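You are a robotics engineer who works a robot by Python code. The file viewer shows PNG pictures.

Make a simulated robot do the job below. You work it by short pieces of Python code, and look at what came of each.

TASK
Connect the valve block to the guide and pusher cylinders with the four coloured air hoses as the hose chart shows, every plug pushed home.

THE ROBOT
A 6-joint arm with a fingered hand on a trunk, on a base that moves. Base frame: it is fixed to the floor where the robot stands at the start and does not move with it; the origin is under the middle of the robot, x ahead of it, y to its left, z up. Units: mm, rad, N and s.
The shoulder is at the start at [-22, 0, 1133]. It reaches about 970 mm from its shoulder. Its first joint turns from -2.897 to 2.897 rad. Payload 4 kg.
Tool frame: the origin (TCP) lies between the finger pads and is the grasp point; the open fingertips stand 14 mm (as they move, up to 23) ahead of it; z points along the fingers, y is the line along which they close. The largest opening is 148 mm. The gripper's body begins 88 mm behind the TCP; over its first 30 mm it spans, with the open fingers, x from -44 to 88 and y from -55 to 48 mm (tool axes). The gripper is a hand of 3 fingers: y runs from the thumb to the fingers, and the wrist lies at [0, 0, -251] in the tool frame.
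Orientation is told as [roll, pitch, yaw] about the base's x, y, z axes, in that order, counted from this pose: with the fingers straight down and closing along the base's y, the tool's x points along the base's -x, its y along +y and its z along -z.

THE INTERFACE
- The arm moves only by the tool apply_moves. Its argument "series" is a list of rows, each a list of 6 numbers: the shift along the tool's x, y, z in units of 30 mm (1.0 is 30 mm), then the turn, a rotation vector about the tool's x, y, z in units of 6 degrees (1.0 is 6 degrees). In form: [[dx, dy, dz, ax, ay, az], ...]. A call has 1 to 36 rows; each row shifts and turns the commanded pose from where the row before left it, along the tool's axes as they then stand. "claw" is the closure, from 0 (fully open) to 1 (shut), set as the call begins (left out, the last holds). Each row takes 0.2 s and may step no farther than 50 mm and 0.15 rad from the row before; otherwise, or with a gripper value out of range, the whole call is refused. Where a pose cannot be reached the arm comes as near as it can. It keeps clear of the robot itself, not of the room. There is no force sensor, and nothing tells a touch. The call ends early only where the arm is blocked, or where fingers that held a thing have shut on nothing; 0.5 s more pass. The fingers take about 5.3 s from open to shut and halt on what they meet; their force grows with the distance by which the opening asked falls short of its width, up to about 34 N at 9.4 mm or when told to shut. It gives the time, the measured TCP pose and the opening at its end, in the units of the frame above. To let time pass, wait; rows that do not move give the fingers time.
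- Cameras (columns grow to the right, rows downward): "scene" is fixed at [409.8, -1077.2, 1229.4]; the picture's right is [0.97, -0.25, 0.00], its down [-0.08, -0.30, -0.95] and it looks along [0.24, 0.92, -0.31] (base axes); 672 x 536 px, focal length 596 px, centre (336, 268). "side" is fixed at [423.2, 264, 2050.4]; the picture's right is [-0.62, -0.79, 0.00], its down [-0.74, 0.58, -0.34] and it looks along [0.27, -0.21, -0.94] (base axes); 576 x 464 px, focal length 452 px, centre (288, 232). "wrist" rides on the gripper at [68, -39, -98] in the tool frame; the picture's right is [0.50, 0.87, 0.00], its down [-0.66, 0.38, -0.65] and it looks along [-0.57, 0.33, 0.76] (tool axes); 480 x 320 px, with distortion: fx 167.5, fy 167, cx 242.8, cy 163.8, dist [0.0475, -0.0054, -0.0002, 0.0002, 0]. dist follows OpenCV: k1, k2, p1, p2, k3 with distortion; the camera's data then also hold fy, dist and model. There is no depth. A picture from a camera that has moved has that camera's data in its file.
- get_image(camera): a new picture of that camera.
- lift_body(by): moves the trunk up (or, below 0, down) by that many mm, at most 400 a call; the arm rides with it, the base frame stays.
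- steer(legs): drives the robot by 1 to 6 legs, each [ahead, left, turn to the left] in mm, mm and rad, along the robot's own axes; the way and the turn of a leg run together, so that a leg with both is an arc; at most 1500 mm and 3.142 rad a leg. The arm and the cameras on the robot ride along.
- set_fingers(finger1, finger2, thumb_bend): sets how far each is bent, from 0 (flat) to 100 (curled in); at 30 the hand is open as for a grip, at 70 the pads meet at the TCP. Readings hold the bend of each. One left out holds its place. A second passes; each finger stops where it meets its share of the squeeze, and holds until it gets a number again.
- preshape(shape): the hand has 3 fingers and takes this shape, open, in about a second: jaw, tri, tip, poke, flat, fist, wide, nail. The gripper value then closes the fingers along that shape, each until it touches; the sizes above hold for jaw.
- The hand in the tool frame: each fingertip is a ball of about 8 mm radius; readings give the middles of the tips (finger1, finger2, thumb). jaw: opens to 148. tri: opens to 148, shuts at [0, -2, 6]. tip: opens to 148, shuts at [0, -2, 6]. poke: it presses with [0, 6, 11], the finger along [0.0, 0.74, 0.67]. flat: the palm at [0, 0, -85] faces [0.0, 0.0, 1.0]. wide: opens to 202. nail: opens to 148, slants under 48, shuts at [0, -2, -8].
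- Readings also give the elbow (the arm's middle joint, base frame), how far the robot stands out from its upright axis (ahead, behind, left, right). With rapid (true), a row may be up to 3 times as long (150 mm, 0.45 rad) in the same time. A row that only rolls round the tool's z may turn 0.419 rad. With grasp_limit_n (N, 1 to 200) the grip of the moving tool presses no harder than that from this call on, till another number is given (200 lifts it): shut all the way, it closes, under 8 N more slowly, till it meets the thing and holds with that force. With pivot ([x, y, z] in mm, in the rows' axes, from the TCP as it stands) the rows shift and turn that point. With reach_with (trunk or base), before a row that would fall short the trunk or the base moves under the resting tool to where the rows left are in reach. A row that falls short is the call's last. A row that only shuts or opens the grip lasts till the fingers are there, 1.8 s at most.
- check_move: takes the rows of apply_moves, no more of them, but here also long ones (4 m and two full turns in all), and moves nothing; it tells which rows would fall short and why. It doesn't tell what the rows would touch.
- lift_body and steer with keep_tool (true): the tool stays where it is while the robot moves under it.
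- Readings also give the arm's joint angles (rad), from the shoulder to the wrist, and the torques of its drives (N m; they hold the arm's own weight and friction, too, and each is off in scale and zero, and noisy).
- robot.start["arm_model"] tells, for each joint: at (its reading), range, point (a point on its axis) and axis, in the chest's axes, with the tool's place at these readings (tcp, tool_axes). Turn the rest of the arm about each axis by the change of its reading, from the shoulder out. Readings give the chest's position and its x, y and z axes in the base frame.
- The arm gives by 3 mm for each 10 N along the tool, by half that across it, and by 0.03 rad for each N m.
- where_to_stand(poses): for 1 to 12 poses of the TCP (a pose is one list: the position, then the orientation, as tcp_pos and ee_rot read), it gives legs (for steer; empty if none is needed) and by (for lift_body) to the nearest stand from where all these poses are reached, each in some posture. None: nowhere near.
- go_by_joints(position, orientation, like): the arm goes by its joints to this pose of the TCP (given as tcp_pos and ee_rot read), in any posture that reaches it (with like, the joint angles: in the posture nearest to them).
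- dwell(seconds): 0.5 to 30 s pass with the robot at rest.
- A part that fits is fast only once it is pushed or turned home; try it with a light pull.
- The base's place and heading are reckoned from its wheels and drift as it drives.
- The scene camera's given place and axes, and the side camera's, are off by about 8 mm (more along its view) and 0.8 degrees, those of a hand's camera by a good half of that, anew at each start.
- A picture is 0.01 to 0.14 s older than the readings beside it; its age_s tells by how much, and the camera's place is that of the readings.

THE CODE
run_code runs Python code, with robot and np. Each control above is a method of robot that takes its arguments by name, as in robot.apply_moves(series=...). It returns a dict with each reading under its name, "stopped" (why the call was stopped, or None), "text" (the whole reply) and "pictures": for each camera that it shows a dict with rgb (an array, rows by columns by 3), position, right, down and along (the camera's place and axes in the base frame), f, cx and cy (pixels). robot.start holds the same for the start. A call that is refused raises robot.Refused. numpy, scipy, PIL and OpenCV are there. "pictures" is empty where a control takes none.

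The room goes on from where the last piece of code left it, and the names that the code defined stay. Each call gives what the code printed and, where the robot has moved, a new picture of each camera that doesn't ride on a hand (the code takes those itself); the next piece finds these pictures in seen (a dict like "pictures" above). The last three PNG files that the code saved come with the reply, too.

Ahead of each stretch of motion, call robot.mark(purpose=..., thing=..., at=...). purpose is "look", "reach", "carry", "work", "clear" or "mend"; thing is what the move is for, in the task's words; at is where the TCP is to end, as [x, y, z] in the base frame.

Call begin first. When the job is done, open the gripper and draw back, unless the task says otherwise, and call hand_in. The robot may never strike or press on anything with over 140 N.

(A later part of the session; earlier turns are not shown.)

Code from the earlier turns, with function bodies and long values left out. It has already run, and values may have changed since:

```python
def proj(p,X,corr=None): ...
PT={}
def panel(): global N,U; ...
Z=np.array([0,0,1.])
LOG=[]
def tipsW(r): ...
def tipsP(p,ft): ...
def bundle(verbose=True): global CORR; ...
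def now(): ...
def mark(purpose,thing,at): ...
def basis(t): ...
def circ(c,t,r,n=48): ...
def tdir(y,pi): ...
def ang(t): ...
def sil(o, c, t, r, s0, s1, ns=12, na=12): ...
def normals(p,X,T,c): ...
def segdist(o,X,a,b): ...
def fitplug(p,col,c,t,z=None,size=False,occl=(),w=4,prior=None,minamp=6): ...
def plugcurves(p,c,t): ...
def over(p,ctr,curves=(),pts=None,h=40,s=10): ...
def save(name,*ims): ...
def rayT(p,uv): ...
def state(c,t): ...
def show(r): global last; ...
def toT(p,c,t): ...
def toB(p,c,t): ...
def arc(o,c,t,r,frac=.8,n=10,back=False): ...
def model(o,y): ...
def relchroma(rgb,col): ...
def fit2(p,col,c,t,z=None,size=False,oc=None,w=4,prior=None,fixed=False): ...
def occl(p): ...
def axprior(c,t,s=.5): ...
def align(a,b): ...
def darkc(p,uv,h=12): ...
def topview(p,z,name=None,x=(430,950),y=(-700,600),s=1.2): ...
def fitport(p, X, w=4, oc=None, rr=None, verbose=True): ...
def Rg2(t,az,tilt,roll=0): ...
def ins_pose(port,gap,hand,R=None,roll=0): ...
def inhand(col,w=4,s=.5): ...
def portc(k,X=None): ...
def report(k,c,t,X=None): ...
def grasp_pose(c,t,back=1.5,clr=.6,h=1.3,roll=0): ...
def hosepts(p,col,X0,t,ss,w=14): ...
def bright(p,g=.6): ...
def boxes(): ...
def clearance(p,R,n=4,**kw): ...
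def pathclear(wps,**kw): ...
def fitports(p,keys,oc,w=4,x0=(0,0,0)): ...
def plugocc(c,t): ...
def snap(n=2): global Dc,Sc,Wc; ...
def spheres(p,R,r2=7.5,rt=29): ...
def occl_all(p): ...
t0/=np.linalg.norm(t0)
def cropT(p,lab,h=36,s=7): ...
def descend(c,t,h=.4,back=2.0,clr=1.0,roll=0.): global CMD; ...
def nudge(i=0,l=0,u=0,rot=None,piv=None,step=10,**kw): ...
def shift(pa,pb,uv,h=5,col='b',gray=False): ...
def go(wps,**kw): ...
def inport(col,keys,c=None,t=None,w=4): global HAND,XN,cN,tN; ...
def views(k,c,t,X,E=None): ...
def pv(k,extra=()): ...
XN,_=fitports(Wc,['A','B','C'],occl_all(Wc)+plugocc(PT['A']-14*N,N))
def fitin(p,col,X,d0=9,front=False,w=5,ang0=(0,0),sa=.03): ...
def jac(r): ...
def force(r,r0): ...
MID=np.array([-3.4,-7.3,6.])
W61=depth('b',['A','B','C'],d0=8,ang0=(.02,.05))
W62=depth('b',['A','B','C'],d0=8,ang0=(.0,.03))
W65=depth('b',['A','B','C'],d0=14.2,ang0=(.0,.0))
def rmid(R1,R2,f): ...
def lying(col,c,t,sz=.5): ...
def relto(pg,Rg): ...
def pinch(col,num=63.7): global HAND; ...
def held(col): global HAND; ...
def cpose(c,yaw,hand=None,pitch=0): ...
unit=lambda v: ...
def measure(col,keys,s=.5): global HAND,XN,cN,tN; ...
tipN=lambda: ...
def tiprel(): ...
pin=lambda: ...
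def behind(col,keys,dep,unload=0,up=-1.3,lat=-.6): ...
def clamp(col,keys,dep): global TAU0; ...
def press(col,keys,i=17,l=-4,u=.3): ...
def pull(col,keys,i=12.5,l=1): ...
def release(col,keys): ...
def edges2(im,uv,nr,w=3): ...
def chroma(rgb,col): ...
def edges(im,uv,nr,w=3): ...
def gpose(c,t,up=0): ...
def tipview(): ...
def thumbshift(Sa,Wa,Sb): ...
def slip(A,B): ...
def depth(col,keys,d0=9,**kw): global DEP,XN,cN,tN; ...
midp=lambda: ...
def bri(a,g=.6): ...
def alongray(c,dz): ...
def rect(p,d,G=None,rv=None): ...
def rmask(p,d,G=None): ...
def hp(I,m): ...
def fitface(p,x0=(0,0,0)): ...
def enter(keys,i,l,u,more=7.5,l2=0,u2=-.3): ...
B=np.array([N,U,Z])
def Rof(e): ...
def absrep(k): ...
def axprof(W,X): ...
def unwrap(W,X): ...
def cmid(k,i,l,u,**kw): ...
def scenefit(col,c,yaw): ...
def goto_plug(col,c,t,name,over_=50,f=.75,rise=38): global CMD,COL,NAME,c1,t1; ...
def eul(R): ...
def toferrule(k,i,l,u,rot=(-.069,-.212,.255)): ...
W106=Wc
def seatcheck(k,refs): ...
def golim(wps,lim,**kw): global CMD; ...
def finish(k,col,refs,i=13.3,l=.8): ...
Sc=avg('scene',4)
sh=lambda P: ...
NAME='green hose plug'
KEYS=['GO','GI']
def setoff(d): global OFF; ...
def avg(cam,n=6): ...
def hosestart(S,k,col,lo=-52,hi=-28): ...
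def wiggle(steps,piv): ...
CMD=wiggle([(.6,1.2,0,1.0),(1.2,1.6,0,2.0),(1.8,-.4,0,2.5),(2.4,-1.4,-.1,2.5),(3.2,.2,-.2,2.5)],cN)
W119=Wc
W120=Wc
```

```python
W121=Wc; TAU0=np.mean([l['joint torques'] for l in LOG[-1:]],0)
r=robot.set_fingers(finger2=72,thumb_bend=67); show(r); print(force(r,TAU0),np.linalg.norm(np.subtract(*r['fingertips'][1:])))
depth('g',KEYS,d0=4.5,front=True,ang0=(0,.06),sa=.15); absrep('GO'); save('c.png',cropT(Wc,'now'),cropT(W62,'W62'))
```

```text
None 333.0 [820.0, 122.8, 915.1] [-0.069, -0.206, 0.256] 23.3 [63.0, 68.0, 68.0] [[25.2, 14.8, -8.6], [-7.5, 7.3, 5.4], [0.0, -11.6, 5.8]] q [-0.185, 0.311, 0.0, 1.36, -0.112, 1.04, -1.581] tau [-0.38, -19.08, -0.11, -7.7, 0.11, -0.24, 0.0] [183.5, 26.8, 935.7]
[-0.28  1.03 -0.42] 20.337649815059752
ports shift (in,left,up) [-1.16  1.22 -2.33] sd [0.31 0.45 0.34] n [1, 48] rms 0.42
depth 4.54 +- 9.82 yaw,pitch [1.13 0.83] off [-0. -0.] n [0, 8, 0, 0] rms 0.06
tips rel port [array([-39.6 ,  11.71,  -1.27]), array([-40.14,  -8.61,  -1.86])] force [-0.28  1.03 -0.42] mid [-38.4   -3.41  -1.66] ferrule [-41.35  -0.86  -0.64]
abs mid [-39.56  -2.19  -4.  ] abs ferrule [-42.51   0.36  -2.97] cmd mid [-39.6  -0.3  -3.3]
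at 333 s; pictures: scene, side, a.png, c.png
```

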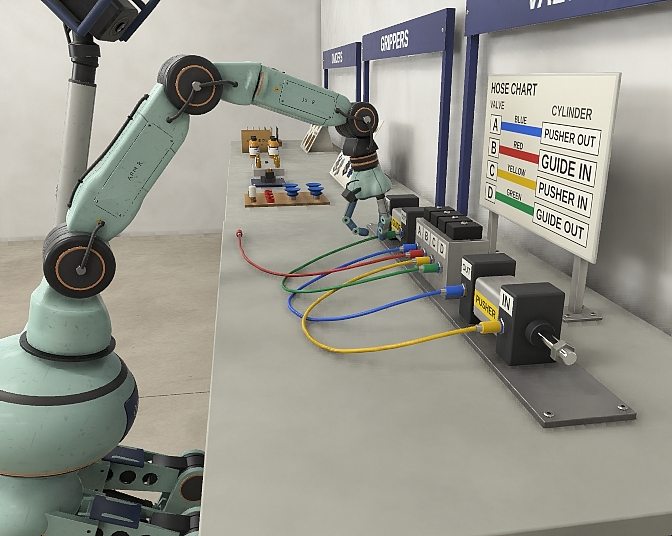

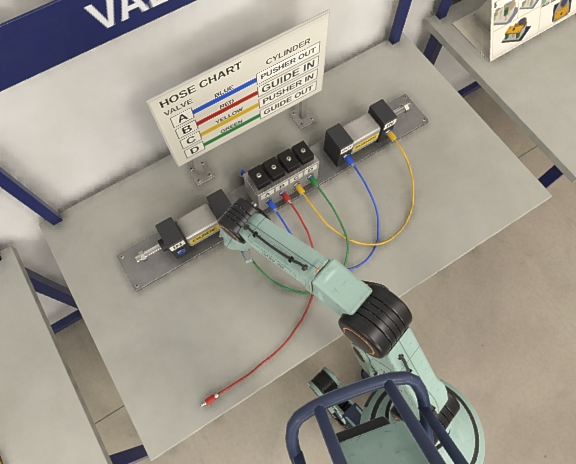

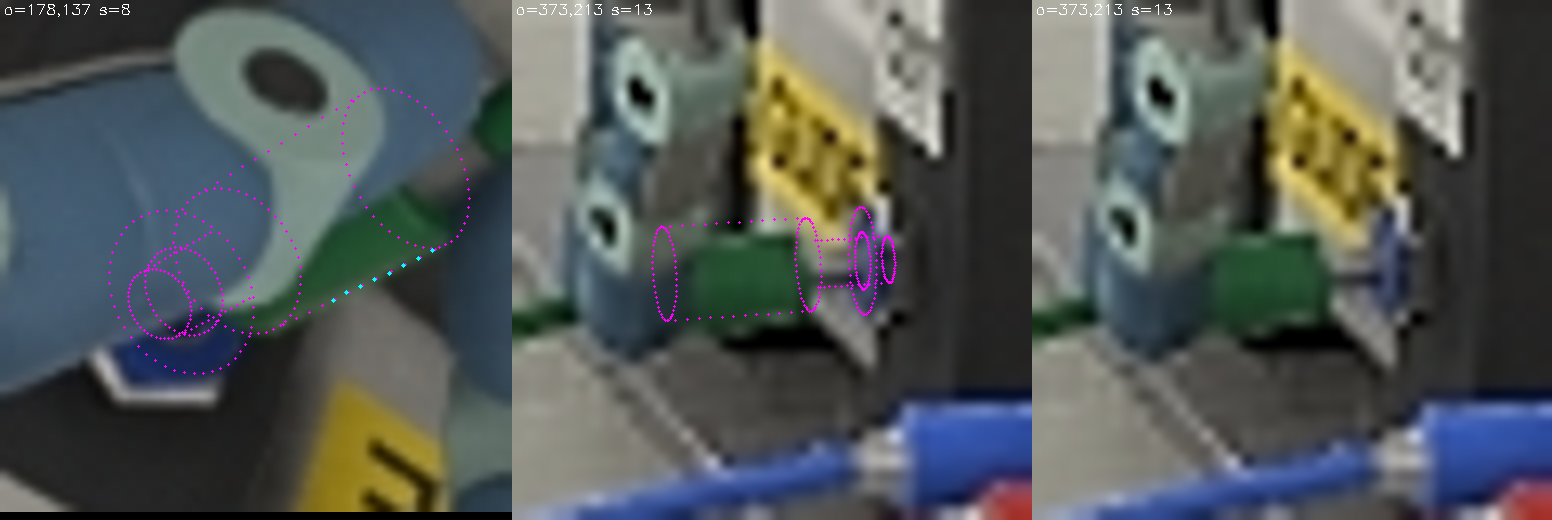

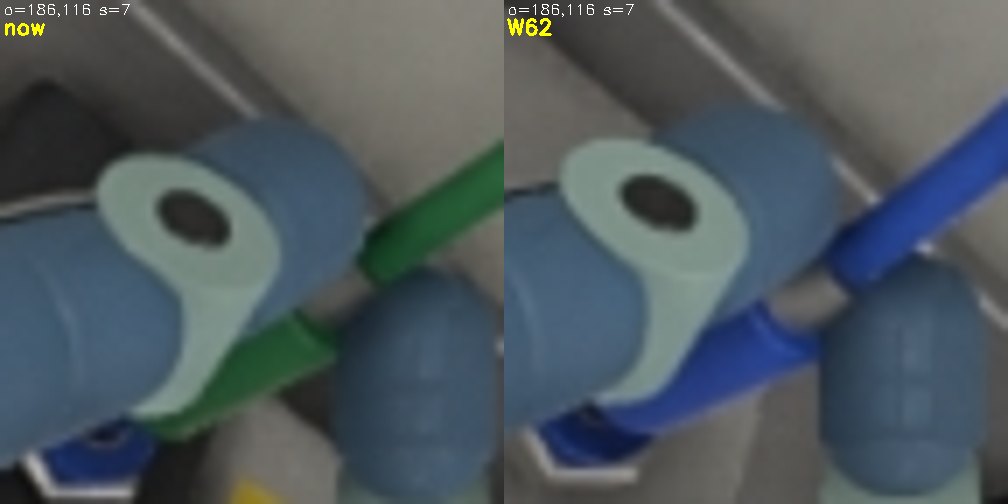

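```python
import inspect
depth('g',KEYS,d0=4.2,front=True,w=3); absrep('GO'); print(hosestart(Sc,'GO','g'))
save('c.png',cropT(Wc,'now'),cropT(W62,'W62'),cropT(W65,'W65'))
```

```text
ports shift (in,left,up) [-1.18  1.31 -2.32] sd [0.31 0.4  0.35] n [2, 46] rms 0.44
depth 5.70 +- 10.01 yaw,pitch [0.95 0.67] off [-0.11 -0.08] n [0, 8, 0, 0] rms 0.05
tips rel port [array([-39.58,  11.62,  -1.28]), array([-40.12,  -8.7 ,  -1.88])] force [-0.28  1.03 -0.42] mid [-38.38  -3.5   -1.68] ferrule [-40.19  -0.83  -0.59]
abs mid [-39.56  -2.19  -4.  ] abs ferrule [-41.37   0.48  -2.91] cmd mid [-39.6  -0.3  -3.3]
(-40.4, -50.2)
at 333 s; pictures: a.png, c.png
```

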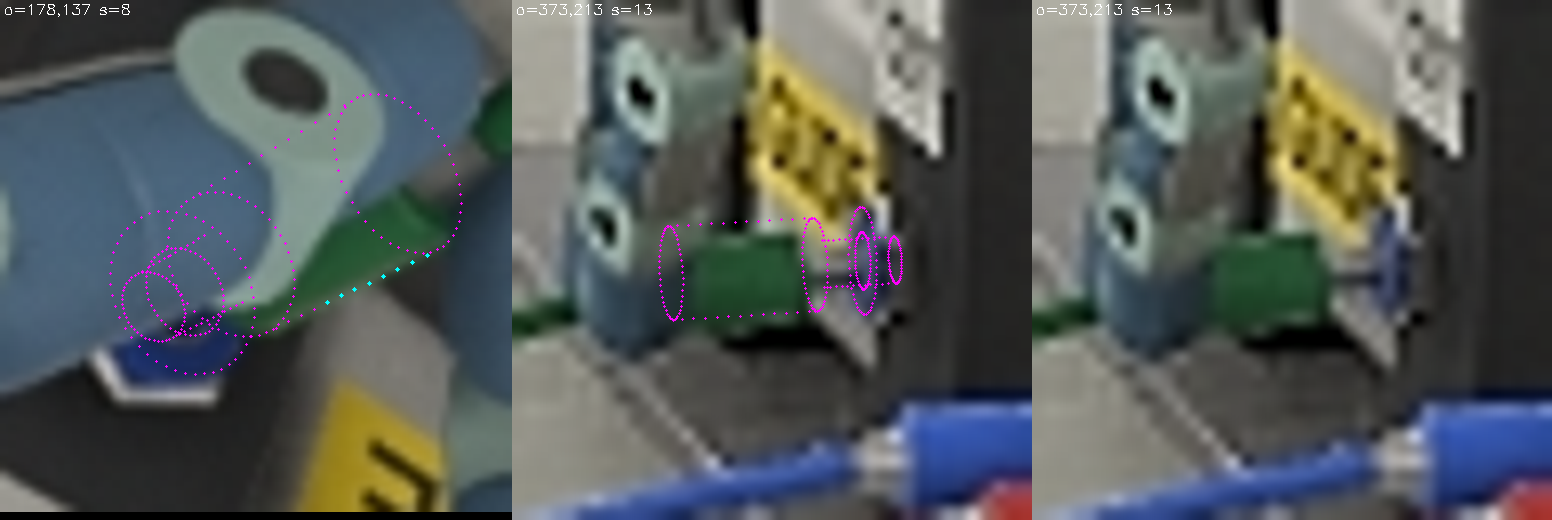

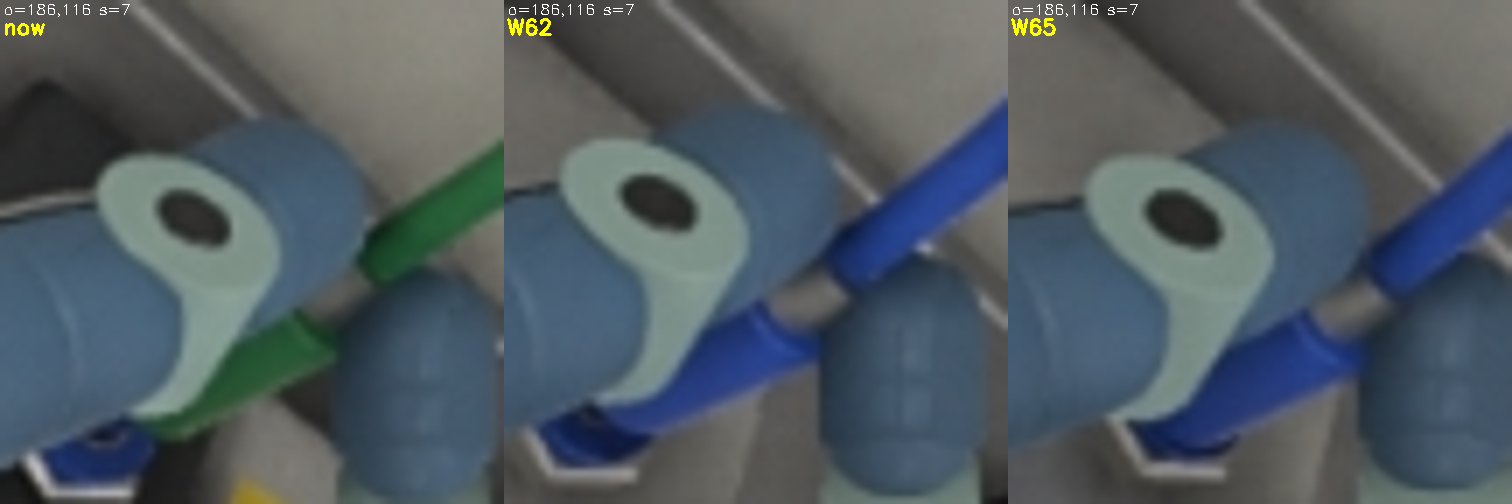

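```python
mark('work','press the green hose plug into GUIDE OUT',now()[0]+N*12+Z*3)
p,R=CMD
go([(p+N*2-U*1.8+Z*3.2,R),(p+N*6-U*2.8+Z*3.3,R)],step=3,blend=1)
depth('g',KEYS,d0=7,front=True,w=3); absrep('GO'); print(hosestart(Sc,'GO','g'))
save('c.png',cropT(Wc,'now'),cropT(W62,'W62'),cropT(W65,'W65'))
```

```text
None 334.5 [821.2, 123.2, 917.6] [-0.069, -0.203, 0.257] 23.1 [63.0, 69.0, 67.0] [[25.2, 14.8, -8.6], [-5.9, 7.6, 6.2], [0.3, -11.2, 4.8]] q [-0.182, 0.318, 0.0, 1.335, -0.108, 1.059, -1.588] tau [0.52, -19.26, -0.15, -9.25, -0.55, -1.19, 0.02] [182.1, 26.0, 935.1]
5 rows; err [-2.16 -0.02  1.11] [-0.05  0.07  0.1 ]
ports shift (in,left,up) [ 0.22  3.21 -2.52] sd [0.91 1.74 0.75] n [0, 44] rms 0.4
depth 10.42 +- 1.17 yaw,pitch [8.55 0.9 ] off [-0.09 -0.05] n [0, 4, 0, 4] rms 0.12
tips rel port [array([-38.55,   8.34,   2.92]), array([-38.33, -11.45,   4.32])] force [ 4.28 -0.32  0.12] mid [-35.96  -6.53   3.63] ferrule [-35.03  -6.14  -0.69]
abs mid [-35.74  -3.32   1.11] abs ferrule [-34.8   -2.94  -3.22] cmd mid [-33.6  -3.1   0. ]
(-29.6, -41.6)
at 335 s; pictures: scene, side, a.png, c.png
```

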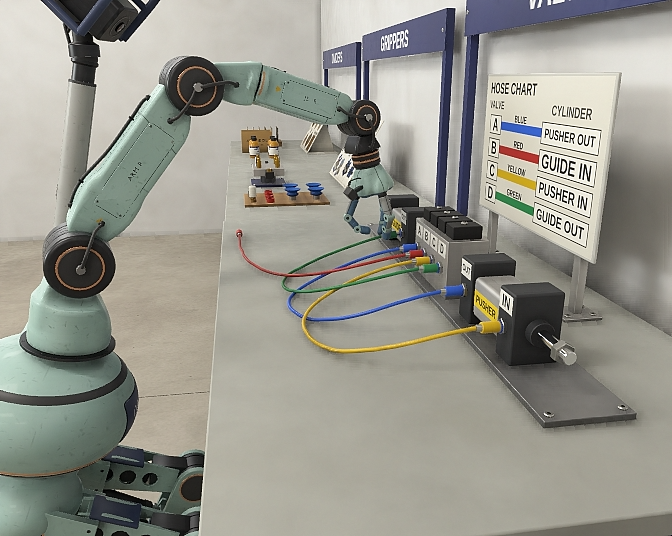

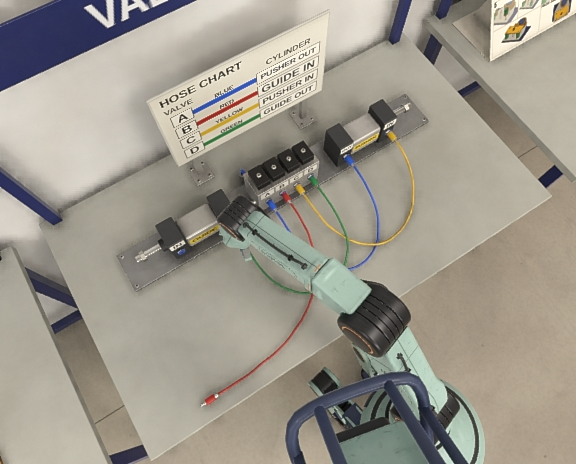

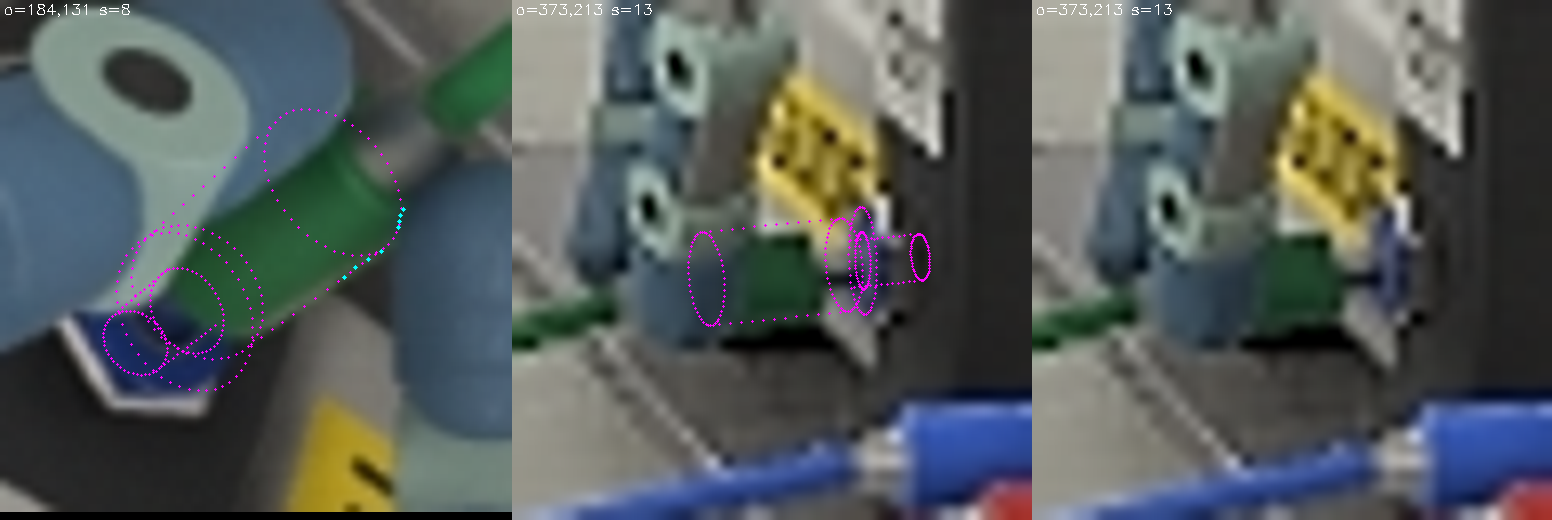

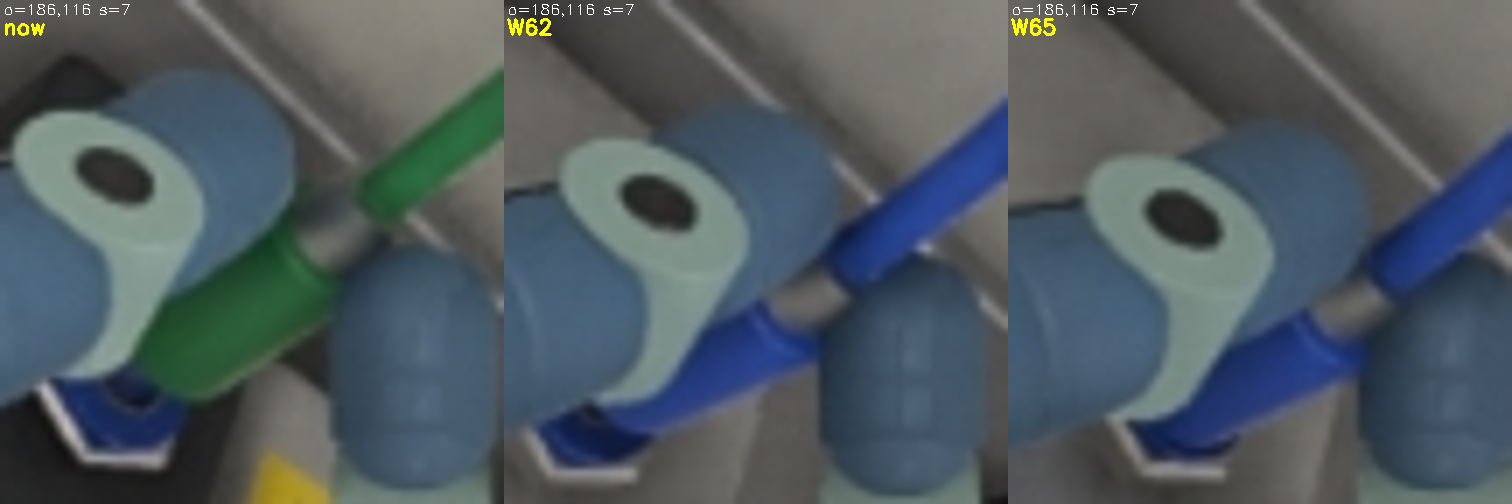

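```python
mark('mend','regrip the green hose plug at its ferrule',now()[0]-N*3)
show(robot.set_fingers(finger2=66.8,thumb_bend=60))
depth('g',KEYS,d0=8,front=True,w=4,sa=.15); absrep('GO'); print(hosestart(Sc,'GO','g'))
save('c.png',cropT(Wc,'now'),cropT(W106,'W106'),cropT(W61,'W61'))
```

```text
None 336.0 [824.5, 121.2, 917.4] [-0.067, -0.208, 0.257] 35.1 [63.0, 67.0, 60.0] [[25.2, 14.8, -8.6], [-11.6, 9.3, 5.1], [-0.4, -27.3, 6.1]] q [-0.182, 0.321, 0.0, 1.332, -0.108, 1.058, -1.59] tau [0.03, -19.49, -0.14, -7.9, -0.13, -0.2, 0.01] [181.4, 24.8, 935.5]
ports shift (in,left,up) [-0.65  2.05 -1.5 ] sd [0.27 0.33 0.33] n [2, 44] rms 0.42
depth 6.93 +- 0.56 yaw,pitch [1.58 5.63] off [-0.49  0.17] n [12, 10, 24, 7] rms 0.18
tips rel port [array([-32.25,  12.86,   3.6 ]), array([-30.19, -25.37,   2.89])] force [-0.23  0.01  0.25] mid [-34.08  -5.53   2.2 ] ferrule [-38.75  -1.66  -3.99]
abs mid [-34.74  -3.48   0.7 ] abs ferrule [-39.4    0.39  -5.49] cmd mid [-33.6  -3.1   0. ]
(-43.4, -36.8)
at 336 s; pictures: scene, side, a.png, c.png
```

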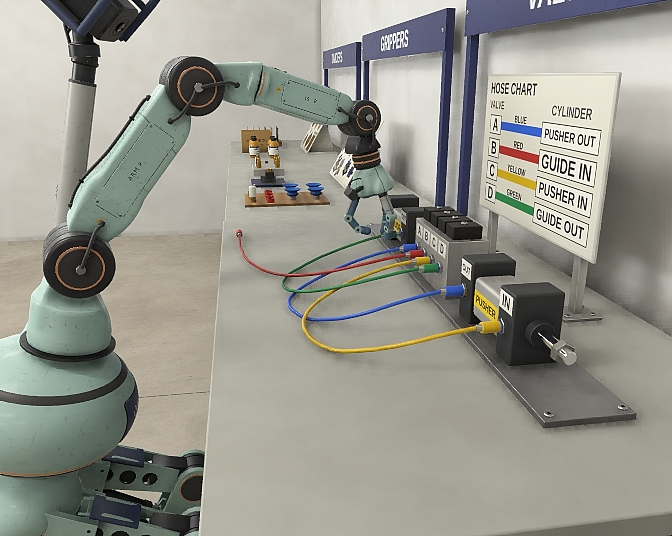

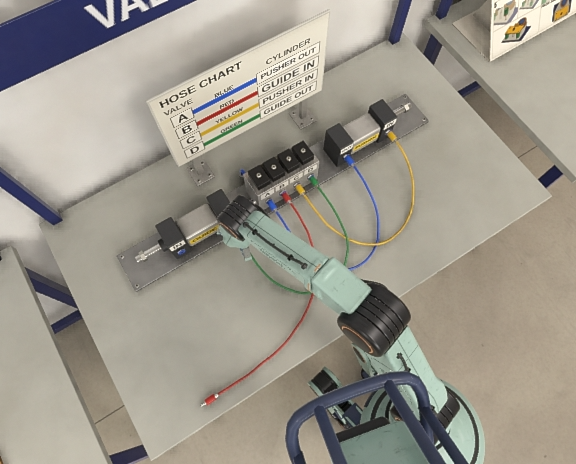

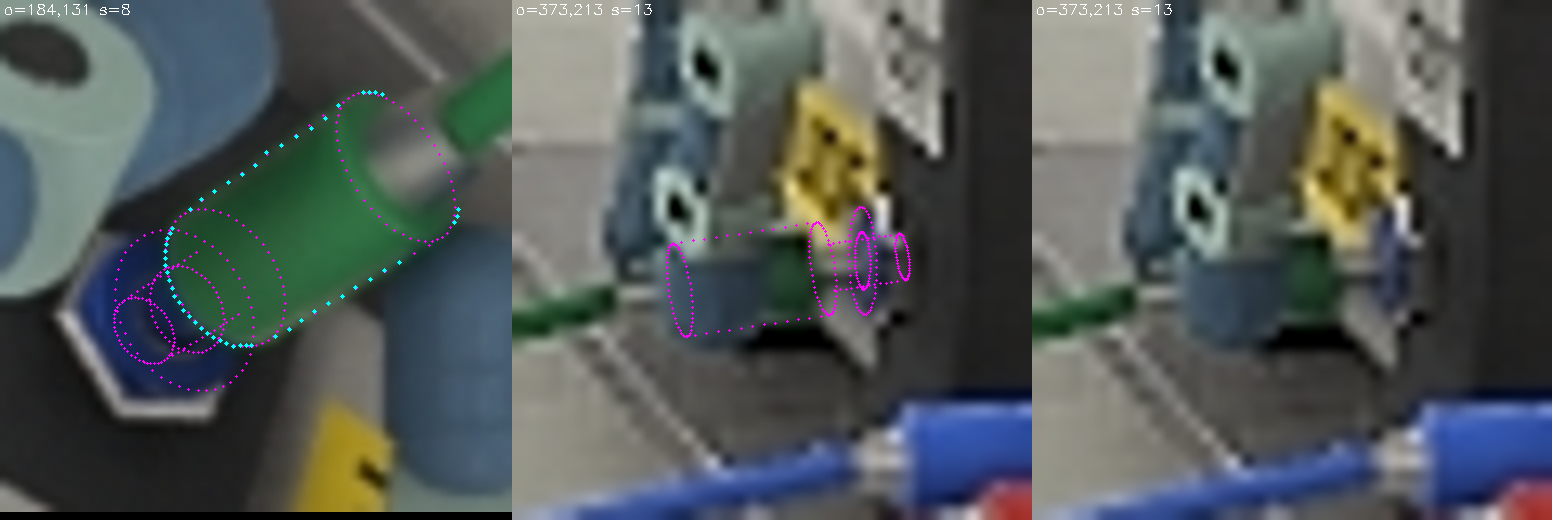

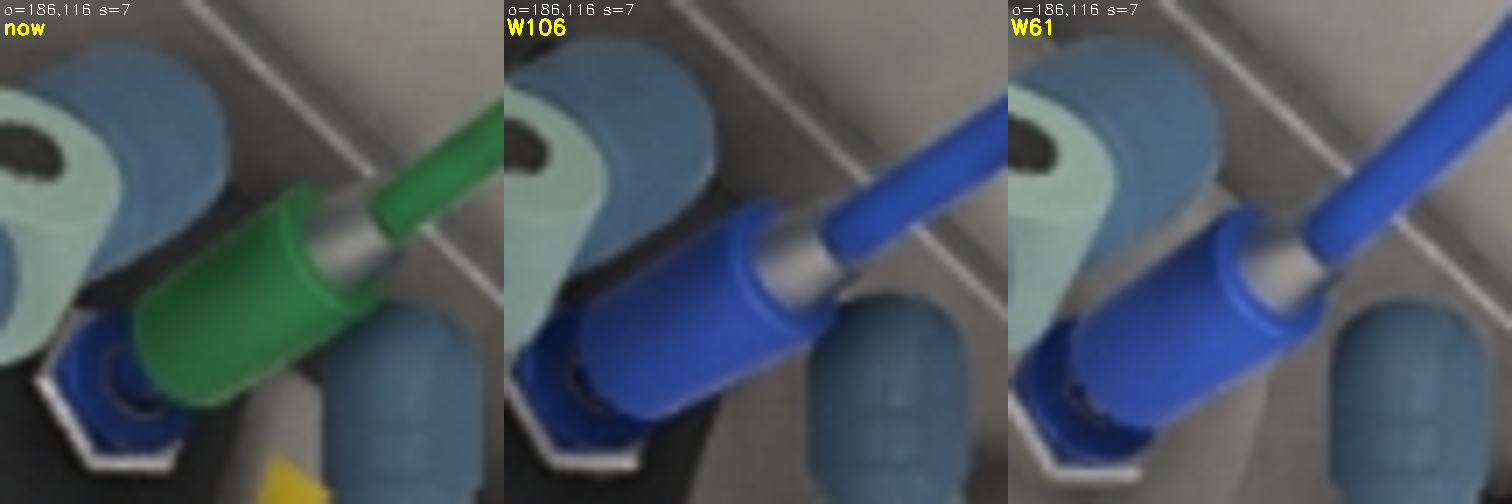

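```python
print(MID, len(LOG))
prev=None
for i,l in enumerate(LOG):
    b=l.get('bend')
    if b and b[2]>=65.5 and l['time_s']>120:
        if prev is None or LOG[i-1]['bend'][2]<65.5:
            t0=np.mean([x['joint torques'] for x in LOG[i-2:i]],0); p0=np.array(LOG[i-1]['tcp_pos']); print('---',LOG[i-1]['tcp_pos'],LOG[i-1]['ee_rot'],LOG[i-1]['bend'])
        prev=i
        try: f=force(l,t0)
        except Exception as e: f=str(e)
        print(i,l['time_s'],B@(np.array(l['tcp_pos'])-p0),b,l['fingertips'][1:],round(np.linalg.norm(np.subtract(*l['fingertips'][1:])),1),f)
r=robot.get_image(camera='wrist'); print(r.keys())
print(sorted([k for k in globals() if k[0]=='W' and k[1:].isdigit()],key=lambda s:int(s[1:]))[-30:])
```

```text
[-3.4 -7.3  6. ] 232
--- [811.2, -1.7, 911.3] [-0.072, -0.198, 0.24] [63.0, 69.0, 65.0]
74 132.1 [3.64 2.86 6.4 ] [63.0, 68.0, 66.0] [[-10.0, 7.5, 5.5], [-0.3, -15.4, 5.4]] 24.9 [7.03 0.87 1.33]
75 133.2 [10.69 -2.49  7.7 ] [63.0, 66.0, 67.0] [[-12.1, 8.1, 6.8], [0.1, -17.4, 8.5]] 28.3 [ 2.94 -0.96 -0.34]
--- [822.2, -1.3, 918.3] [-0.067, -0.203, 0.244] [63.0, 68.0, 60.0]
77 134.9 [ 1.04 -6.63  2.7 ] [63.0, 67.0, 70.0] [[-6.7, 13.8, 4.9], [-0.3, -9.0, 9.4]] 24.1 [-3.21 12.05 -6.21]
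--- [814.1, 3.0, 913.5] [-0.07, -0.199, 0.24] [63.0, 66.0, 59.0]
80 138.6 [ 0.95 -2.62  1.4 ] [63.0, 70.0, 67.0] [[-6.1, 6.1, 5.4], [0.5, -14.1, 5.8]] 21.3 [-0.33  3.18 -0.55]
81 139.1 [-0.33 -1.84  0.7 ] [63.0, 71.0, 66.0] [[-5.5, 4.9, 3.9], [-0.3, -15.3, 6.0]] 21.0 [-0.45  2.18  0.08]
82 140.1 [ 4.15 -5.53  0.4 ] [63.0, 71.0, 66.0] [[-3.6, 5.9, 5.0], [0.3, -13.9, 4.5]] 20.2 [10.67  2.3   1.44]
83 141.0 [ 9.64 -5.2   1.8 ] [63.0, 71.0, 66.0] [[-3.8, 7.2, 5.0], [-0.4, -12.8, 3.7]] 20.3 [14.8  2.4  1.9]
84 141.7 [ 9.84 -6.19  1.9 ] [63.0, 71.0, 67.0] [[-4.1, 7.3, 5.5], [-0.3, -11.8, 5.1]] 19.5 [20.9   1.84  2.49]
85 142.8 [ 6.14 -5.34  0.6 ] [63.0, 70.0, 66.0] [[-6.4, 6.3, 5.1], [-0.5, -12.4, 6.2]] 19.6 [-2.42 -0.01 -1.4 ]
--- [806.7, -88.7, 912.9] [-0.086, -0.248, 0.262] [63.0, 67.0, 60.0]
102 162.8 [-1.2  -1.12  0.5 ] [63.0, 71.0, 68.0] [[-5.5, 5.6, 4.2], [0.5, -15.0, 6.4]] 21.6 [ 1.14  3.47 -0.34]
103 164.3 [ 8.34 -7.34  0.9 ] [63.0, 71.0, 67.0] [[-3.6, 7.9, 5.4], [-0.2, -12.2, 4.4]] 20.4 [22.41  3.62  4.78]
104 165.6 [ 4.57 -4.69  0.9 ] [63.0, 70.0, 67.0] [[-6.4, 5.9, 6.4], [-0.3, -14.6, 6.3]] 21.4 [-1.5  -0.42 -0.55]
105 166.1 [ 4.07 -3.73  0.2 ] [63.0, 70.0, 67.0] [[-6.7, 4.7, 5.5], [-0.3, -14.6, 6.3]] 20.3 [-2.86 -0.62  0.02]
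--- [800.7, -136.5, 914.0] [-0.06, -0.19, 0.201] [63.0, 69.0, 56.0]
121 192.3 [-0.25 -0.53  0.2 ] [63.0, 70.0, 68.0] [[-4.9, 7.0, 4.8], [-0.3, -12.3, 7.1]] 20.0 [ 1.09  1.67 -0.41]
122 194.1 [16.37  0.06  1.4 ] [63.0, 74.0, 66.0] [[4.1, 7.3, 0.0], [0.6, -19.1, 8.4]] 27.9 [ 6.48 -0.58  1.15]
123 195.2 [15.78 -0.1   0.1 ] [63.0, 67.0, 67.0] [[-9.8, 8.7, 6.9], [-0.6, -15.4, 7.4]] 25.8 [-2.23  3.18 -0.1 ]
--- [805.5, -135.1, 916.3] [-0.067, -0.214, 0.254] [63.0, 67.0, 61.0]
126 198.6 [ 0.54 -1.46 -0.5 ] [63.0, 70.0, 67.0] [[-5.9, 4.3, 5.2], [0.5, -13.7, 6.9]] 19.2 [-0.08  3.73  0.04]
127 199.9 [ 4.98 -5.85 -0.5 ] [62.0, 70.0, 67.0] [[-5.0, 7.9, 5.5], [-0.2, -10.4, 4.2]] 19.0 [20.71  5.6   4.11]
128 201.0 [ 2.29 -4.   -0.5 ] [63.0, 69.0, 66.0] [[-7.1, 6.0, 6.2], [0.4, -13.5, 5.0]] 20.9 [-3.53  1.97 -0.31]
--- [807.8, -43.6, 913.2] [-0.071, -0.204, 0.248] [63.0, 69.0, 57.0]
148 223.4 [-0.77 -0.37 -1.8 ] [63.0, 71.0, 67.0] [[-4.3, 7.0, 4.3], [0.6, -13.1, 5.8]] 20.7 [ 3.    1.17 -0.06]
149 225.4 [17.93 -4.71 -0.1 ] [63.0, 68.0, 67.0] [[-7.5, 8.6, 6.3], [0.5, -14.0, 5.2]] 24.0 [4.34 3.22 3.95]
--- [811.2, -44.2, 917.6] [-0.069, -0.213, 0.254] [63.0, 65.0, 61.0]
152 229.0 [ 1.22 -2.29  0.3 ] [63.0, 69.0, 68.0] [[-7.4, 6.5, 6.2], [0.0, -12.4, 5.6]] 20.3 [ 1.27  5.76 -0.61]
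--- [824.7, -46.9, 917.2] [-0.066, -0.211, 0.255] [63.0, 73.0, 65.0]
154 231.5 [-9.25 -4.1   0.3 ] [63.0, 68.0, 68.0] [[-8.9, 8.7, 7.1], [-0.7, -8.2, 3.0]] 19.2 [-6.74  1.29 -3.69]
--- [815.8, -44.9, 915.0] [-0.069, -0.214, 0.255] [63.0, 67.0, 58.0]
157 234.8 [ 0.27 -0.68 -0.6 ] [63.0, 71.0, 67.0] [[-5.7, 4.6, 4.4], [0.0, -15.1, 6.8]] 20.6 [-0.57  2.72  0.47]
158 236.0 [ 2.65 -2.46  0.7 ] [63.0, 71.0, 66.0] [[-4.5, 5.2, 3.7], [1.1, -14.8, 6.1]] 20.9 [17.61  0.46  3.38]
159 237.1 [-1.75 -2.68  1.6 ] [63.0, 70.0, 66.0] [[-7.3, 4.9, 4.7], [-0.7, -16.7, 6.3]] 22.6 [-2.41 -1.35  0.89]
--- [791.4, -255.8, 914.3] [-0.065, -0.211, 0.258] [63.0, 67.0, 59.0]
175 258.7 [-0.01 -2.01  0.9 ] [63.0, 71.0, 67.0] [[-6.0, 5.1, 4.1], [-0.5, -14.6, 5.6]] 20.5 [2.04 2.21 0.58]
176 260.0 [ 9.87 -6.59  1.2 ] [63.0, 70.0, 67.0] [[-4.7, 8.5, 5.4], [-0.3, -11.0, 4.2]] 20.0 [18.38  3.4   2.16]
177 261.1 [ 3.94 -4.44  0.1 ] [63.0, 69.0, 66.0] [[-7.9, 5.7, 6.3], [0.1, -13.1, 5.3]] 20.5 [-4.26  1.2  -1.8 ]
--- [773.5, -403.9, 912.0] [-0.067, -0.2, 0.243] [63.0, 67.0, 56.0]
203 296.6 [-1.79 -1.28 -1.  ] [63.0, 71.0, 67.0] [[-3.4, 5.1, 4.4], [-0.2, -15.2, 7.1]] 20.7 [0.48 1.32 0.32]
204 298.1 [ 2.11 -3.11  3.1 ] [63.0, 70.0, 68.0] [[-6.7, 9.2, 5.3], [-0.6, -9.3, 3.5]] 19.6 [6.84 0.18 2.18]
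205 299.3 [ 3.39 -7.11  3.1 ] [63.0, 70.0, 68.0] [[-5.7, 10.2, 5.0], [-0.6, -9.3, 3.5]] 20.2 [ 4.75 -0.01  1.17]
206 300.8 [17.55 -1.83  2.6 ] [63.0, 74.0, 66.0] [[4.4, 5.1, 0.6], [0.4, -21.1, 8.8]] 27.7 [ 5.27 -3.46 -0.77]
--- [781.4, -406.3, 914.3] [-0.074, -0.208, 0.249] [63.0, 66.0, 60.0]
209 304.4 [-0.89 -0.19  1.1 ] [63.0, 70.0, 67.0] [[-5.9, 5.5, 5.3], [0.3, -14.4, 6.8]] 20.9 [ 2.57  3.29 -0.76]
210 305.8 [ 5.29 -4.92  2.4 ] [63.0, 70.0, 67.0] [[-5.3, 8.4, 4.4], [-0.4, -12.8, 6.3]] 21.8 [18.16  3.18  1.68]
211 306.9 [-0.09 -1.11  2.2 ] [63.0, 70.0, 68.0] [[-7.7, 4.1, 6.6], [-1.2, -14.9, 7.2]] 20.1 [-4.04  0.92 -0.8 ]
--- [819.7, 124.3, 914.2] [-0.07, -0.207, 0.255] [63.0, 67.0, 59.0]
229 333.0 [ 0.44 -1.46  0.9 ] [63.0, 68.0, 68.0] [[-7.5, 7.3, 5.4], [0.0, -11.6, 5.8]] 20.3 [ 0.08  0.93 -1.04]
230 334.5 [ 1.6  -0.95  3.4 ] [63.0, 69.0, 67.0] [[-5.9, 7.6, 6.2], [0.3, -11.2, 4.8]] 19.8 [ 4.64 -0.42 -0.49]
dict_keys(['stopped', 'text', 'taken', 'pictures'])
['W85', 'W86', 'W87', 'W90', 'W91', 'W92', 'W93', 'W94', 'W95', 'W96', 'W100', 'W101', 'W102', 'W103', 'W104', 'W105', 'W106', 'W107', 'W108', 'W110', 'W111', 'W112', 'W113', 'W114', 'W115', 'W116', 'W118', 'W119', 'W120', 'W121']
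at 336 s; pictures: none, as the robot has not moved
```

```python
import collections
T=collections.defaultdict(list);F=collections.defaultdict(list)
for i,l in enumerate(LOG):
    if l.get('bend') and l['time_s']>60:
        ft=np.array(l['fingertips']); d=np.linalg.norm(ft[1]-ft[2])
        if d>31: T[l['bend'][2]].append(ft[2]); F[l['bend'][1]].append(ft[1])
for k in sorted(T): print('T',k,len(T[k]),np.mean(T[k],0))
for k in sorted(F): print('F',k,len(F[k]),np.mean(F[k],0))
for i in list(range(195,212))+list(range(218,232)):
    l=LOG[i]; print(i,l['time_s'],l['tcp_pos'],l['bend'],l['fingertips'][1:],round(np.linalg.norm(np.subtract(*l['fingertips'][1:])),1))
save('c.png',*[cropT(globals()[k],k,h=30,s=5) for k in ['W110','W111','W112','W113','W114']])
save('b.png',*[cropT(globals()[k],k,h=30,s=5) for k in ['W115','W116','W119','W120','W121']])
```

```text
T 54.0 4 [  0.08 -40.92   7.05]
T 55.0 8 [ -0.04 -34.14   5.85]
T 56.0 35 [  0.02 -33.38   6.07]
T 57.0 11 [  0.06 -32.77   5.65]
T 58.0 7 [ -0.03 -29.33   5.63]
T 59.0 10 [ -0.26 -28.53   5.88]
T 60.0 5 [ -0.2  -26.68   5.7 ]
T 61.0 4 [ -0.03 -25.3    5.72]
T 62.0 1 [  0.3 -22.8   5.9]
F 65.0 2 [-14.3   8.5   5.8]
F 66.0 10 [-13.05   8.08   5.86]
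F 67.0 28 [-11.94   7.03   6.01]
F 68.0 4 [-10.15   4.7    6.47]
F 69.0 5 [-8.32  5.3   5.9 ]
F 70.0 32 [-6.73  3.86  5.88]
F 71.0 3 [-6.83 -2.53  5.4 ]
F 72.0 1 [-6.5 -0.3  3.8]
195 286.7 [792.1, -402.8, 916.8] [63.0, 71.0, 60.0] [[-5.5, 1.6, 3.8], [0.2, -25.2, 4.8]] 27.4
196 289.2 [798.7, -404.1, 917.8] [63.0, 73.0, 60.0] [[-2.0, 1.6, 3.4], [0.2, -25.2, 4.8]] 26.9
197 289.9 [801.8, -403.4, 918.3] [63.0, 73.0, 60.0] [[-0.2, 0.6, 3.5], [0.2, -25.2, 4.8]] 25.8
198 291.0 [801.9, -403.6, 918.8] [63.0, 67.0, 62.0] [[-11.1, 6.4, 7.2], [0.3, -22.8, 5.9]] 31.4
199 292.5 [801.0, -403.1, 919.4] [63.0, 67.0, 56.0] [[-11.7, 5.5, 6.5], [-0.9, -32.1, 5.6]] 39.1
200 293.6 [794.2, -402.7, 917.5] [63.0, 66.0, 56.0] [[-12.8, 7.3, 6.1], [-0.9, -32.1, 5.6]] 41.2
201 294.5 [772.9, -404.6, 913.5] [63.0, 67.0, 56.0] [[-12.0, 7.4, 5.8], [-0.9, -32.1, 5.6]] 41.0
202 295.2 [773.5, -403.9, 912.0] [63.0, 67.0, 56.0] [[-12.0, 7.4, 5.8], [-0.9, -32.1, 5.6]] 41.0
203 296.6 [771.6, -405.0, 911.0] [63.0, 71.0, 67.0] [[-3.4, 5.1, 4.4], [-0.2, -15.2, 7.1]] 20.7
204 298.1 [775.3, -407.2, 915.1] [63.0, 70.0, 68.0] [[-6.7, 9.2, 5.3], [-0.6, -9.3, 3.5]] 19.6
205 299.3 [776.2, -411.3, 915.1] [63.0, 70.0, 68.0] [[-5.7, 10.2, 5.0], [-0.6, -9.3, 3.5]] 20.2
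206 300.8 [790.8, -407.4, 914.6] [63.0, 74.0, 66.0] [[4.4, 5.1, 0.6], [0.4, -21.1, 8.8]] 27.7
207 302.1 [791.5, -409.7, 915.2] [63.0, 66.0, 60.0] [[-13.3, 8.2, 5.9], [-0.2, -26.4, 5.6]] 37.0
208 303.1 [781.4, -406.3, 914.3] [63.0, 66.0, 60.0] [[-12.9, 8.0, 5.8], [-0.2, -26.4, 5.6]] 36.7
209 304.4 [780.5, -406.4, 915.4] [63.0, 70.0, 67.0] [[-5.9, 5.5, 5.3], [0.3, -14.4, 6.8]] 20.9
210 305.8 [786.2, -411.7, 916.7] [63.0, 70.0, 67.0] [[-5.3, 8.4, 4.4], [-0.4, -12.8, 6.3]] 21.8
211 306.9 [781.2, -407.4, 916.5] [63.0, 70.0, 68.0] [[-7.7, 4.1, 6.6], [-1.2, -14.9, 7.2]] 20.1
218 318.4 [594.7, 395.4, 864.8] [63.0, 70.0, 56.0] [[-6.3, 4.3, 6.5], [0.3, -33.4, 6.4]] 38.3
219 319.7 [594.7, 395.3, 865.0] [63.0, 68.0, 65.0] [[-8.2, 7.1, 6.5], [0.2, -19.4, 5.2]] 27.8
220 321.0 [596.8, 391.5, 877.1] [63.0, 70.0, 62.0] [[-7.5, 4.2, 6.0], [-0.2, -22.1, 5.7]] 27.3
221 325.3 [818.0, 127.4, 919.8] [63.0, 70.0, 62.0] [[-8.0, 2.4, 6.0], [-0.2, -22.1, 5.7]] 25.7
222 326.1 [824.5, 126.2, 917.8] [63.0, 70.0, 62.0] [[-8.0, 2.4, 6.0], [-0.2, -22.1, 5.7]] 25.7
223 326.6 [825.7, 126.8, 918.3] [63.0, 70.0, 62.0] [[-8.0, 2.4, 6.0], [-0.2, -22.1, 5.7]] 25.7
224 327.4 [831.8, 126.9, 918.8] [63.0, 70.0, 62.0] [[-8.0, 2.4, 6.0], [-0.2, -22.1, 5.7]] 25.7
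225 328.5 [836.4, 128.3, 920.0] [63.0, 70.0, 62.0] [[-6.6, 2.9, 5.2], [-0.2, -22.1, 5.7]] 25.8
226 329.8 [839.8, 126.3, 920.1] [63.0, 71.0, 62.0] [[-5.9, 2.6, 5.2], [-0.3, -21.2, 4.9]] 24.5
227 330.6 [839.8, 126.5, 921.2] [63.0, 67.0, 58.0] [[-12.2, 6.0, 6.1], [0.3, -27.8, 5.8]] 36.0
228 331.7 [819.7, 124.3, 914.2] [63.0, 67.0, 59.0] [[-11.8, 6.8, 6.5], [0.3, -27.8, 5.8]] 36.7
229 333.0 [820.0, 122.8, 915.1] [63.0, 68.0, 68.0] [[-7.5, 7.3, 5.4], [0.0, -11.6, 5.8]] 20.3
230 334.5 [821.2, 123.2, 917.6] [63.0, 69.0, 67.0] [[-5.9, 7.6, 6.2], [0.3, -11.2, 4.8]] 19.8
231 336.0 [824.5, 121.2, 917.4] [63.0, 67.0, 60.0] [[-11.6, 9.3, 5.1], [-0.4, -27.3, 6.1]] 38.3
at 336 s; pictures: c.png, b.png
```

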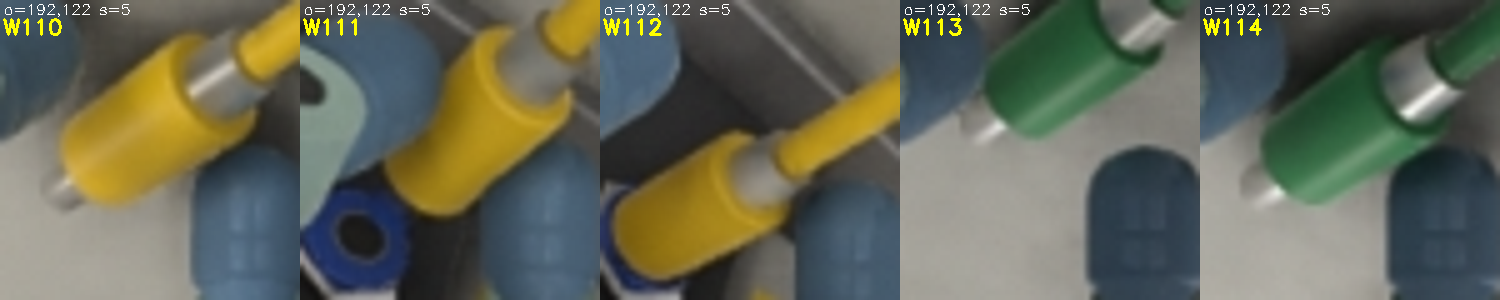

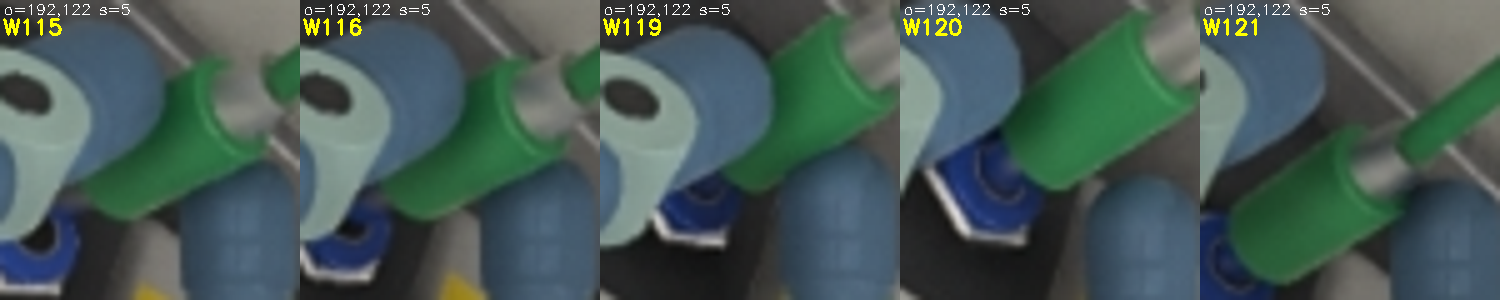

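```python
W122=Wc
S=avg('scene',8)
tp=tipsP(Wc,Wc['ft']); print([B@(x-PT['GO']) for x in tp])
def ballc(S,c,r=8):
    o=np.array(S['position']); v=unit(c-o); a=unit(np.cross(v,Z)); b=np.cross(v,a); th=np.linspace(0,2*np.pi,40)
    return c+r*(np.outer(np.cos(th),a)+np.outer(np.sin(th),b))
m=PT['GO']-N*22
ax=PT['GO']+np.outer(np.arange(-55,5,1.),N)
save('a.png',over(S,m,[ballc(S,tp[2]),ballc(S,tp[1]),ax]+portc('GO',PT['GO']),h=18,s=20),over(S,m,h=18,s=20))
W=avg('wrist',4)
save('b.png',over(W,m,[ballc(W,tp[2]),ballc(W,tp[1])]+plugcurves(W,cN,tN)+portc('GO',XN),h=40,s=9),over(W,m,h=40,s=9))
print(proj(S,tp[2]),proj(S,PT['GO']),proj(S,PT['GO']-N*43.4))
```

```text
[array([-71.49,   7.57,   7.52]), array([-32.91,  14.91,   2.1 ]), array([-30.84, -23.31,   1.39])]
[389.06 235.67] [399.99 233.08] [381.  233.9]
at 336 s; pictures: a.png, b.png
```

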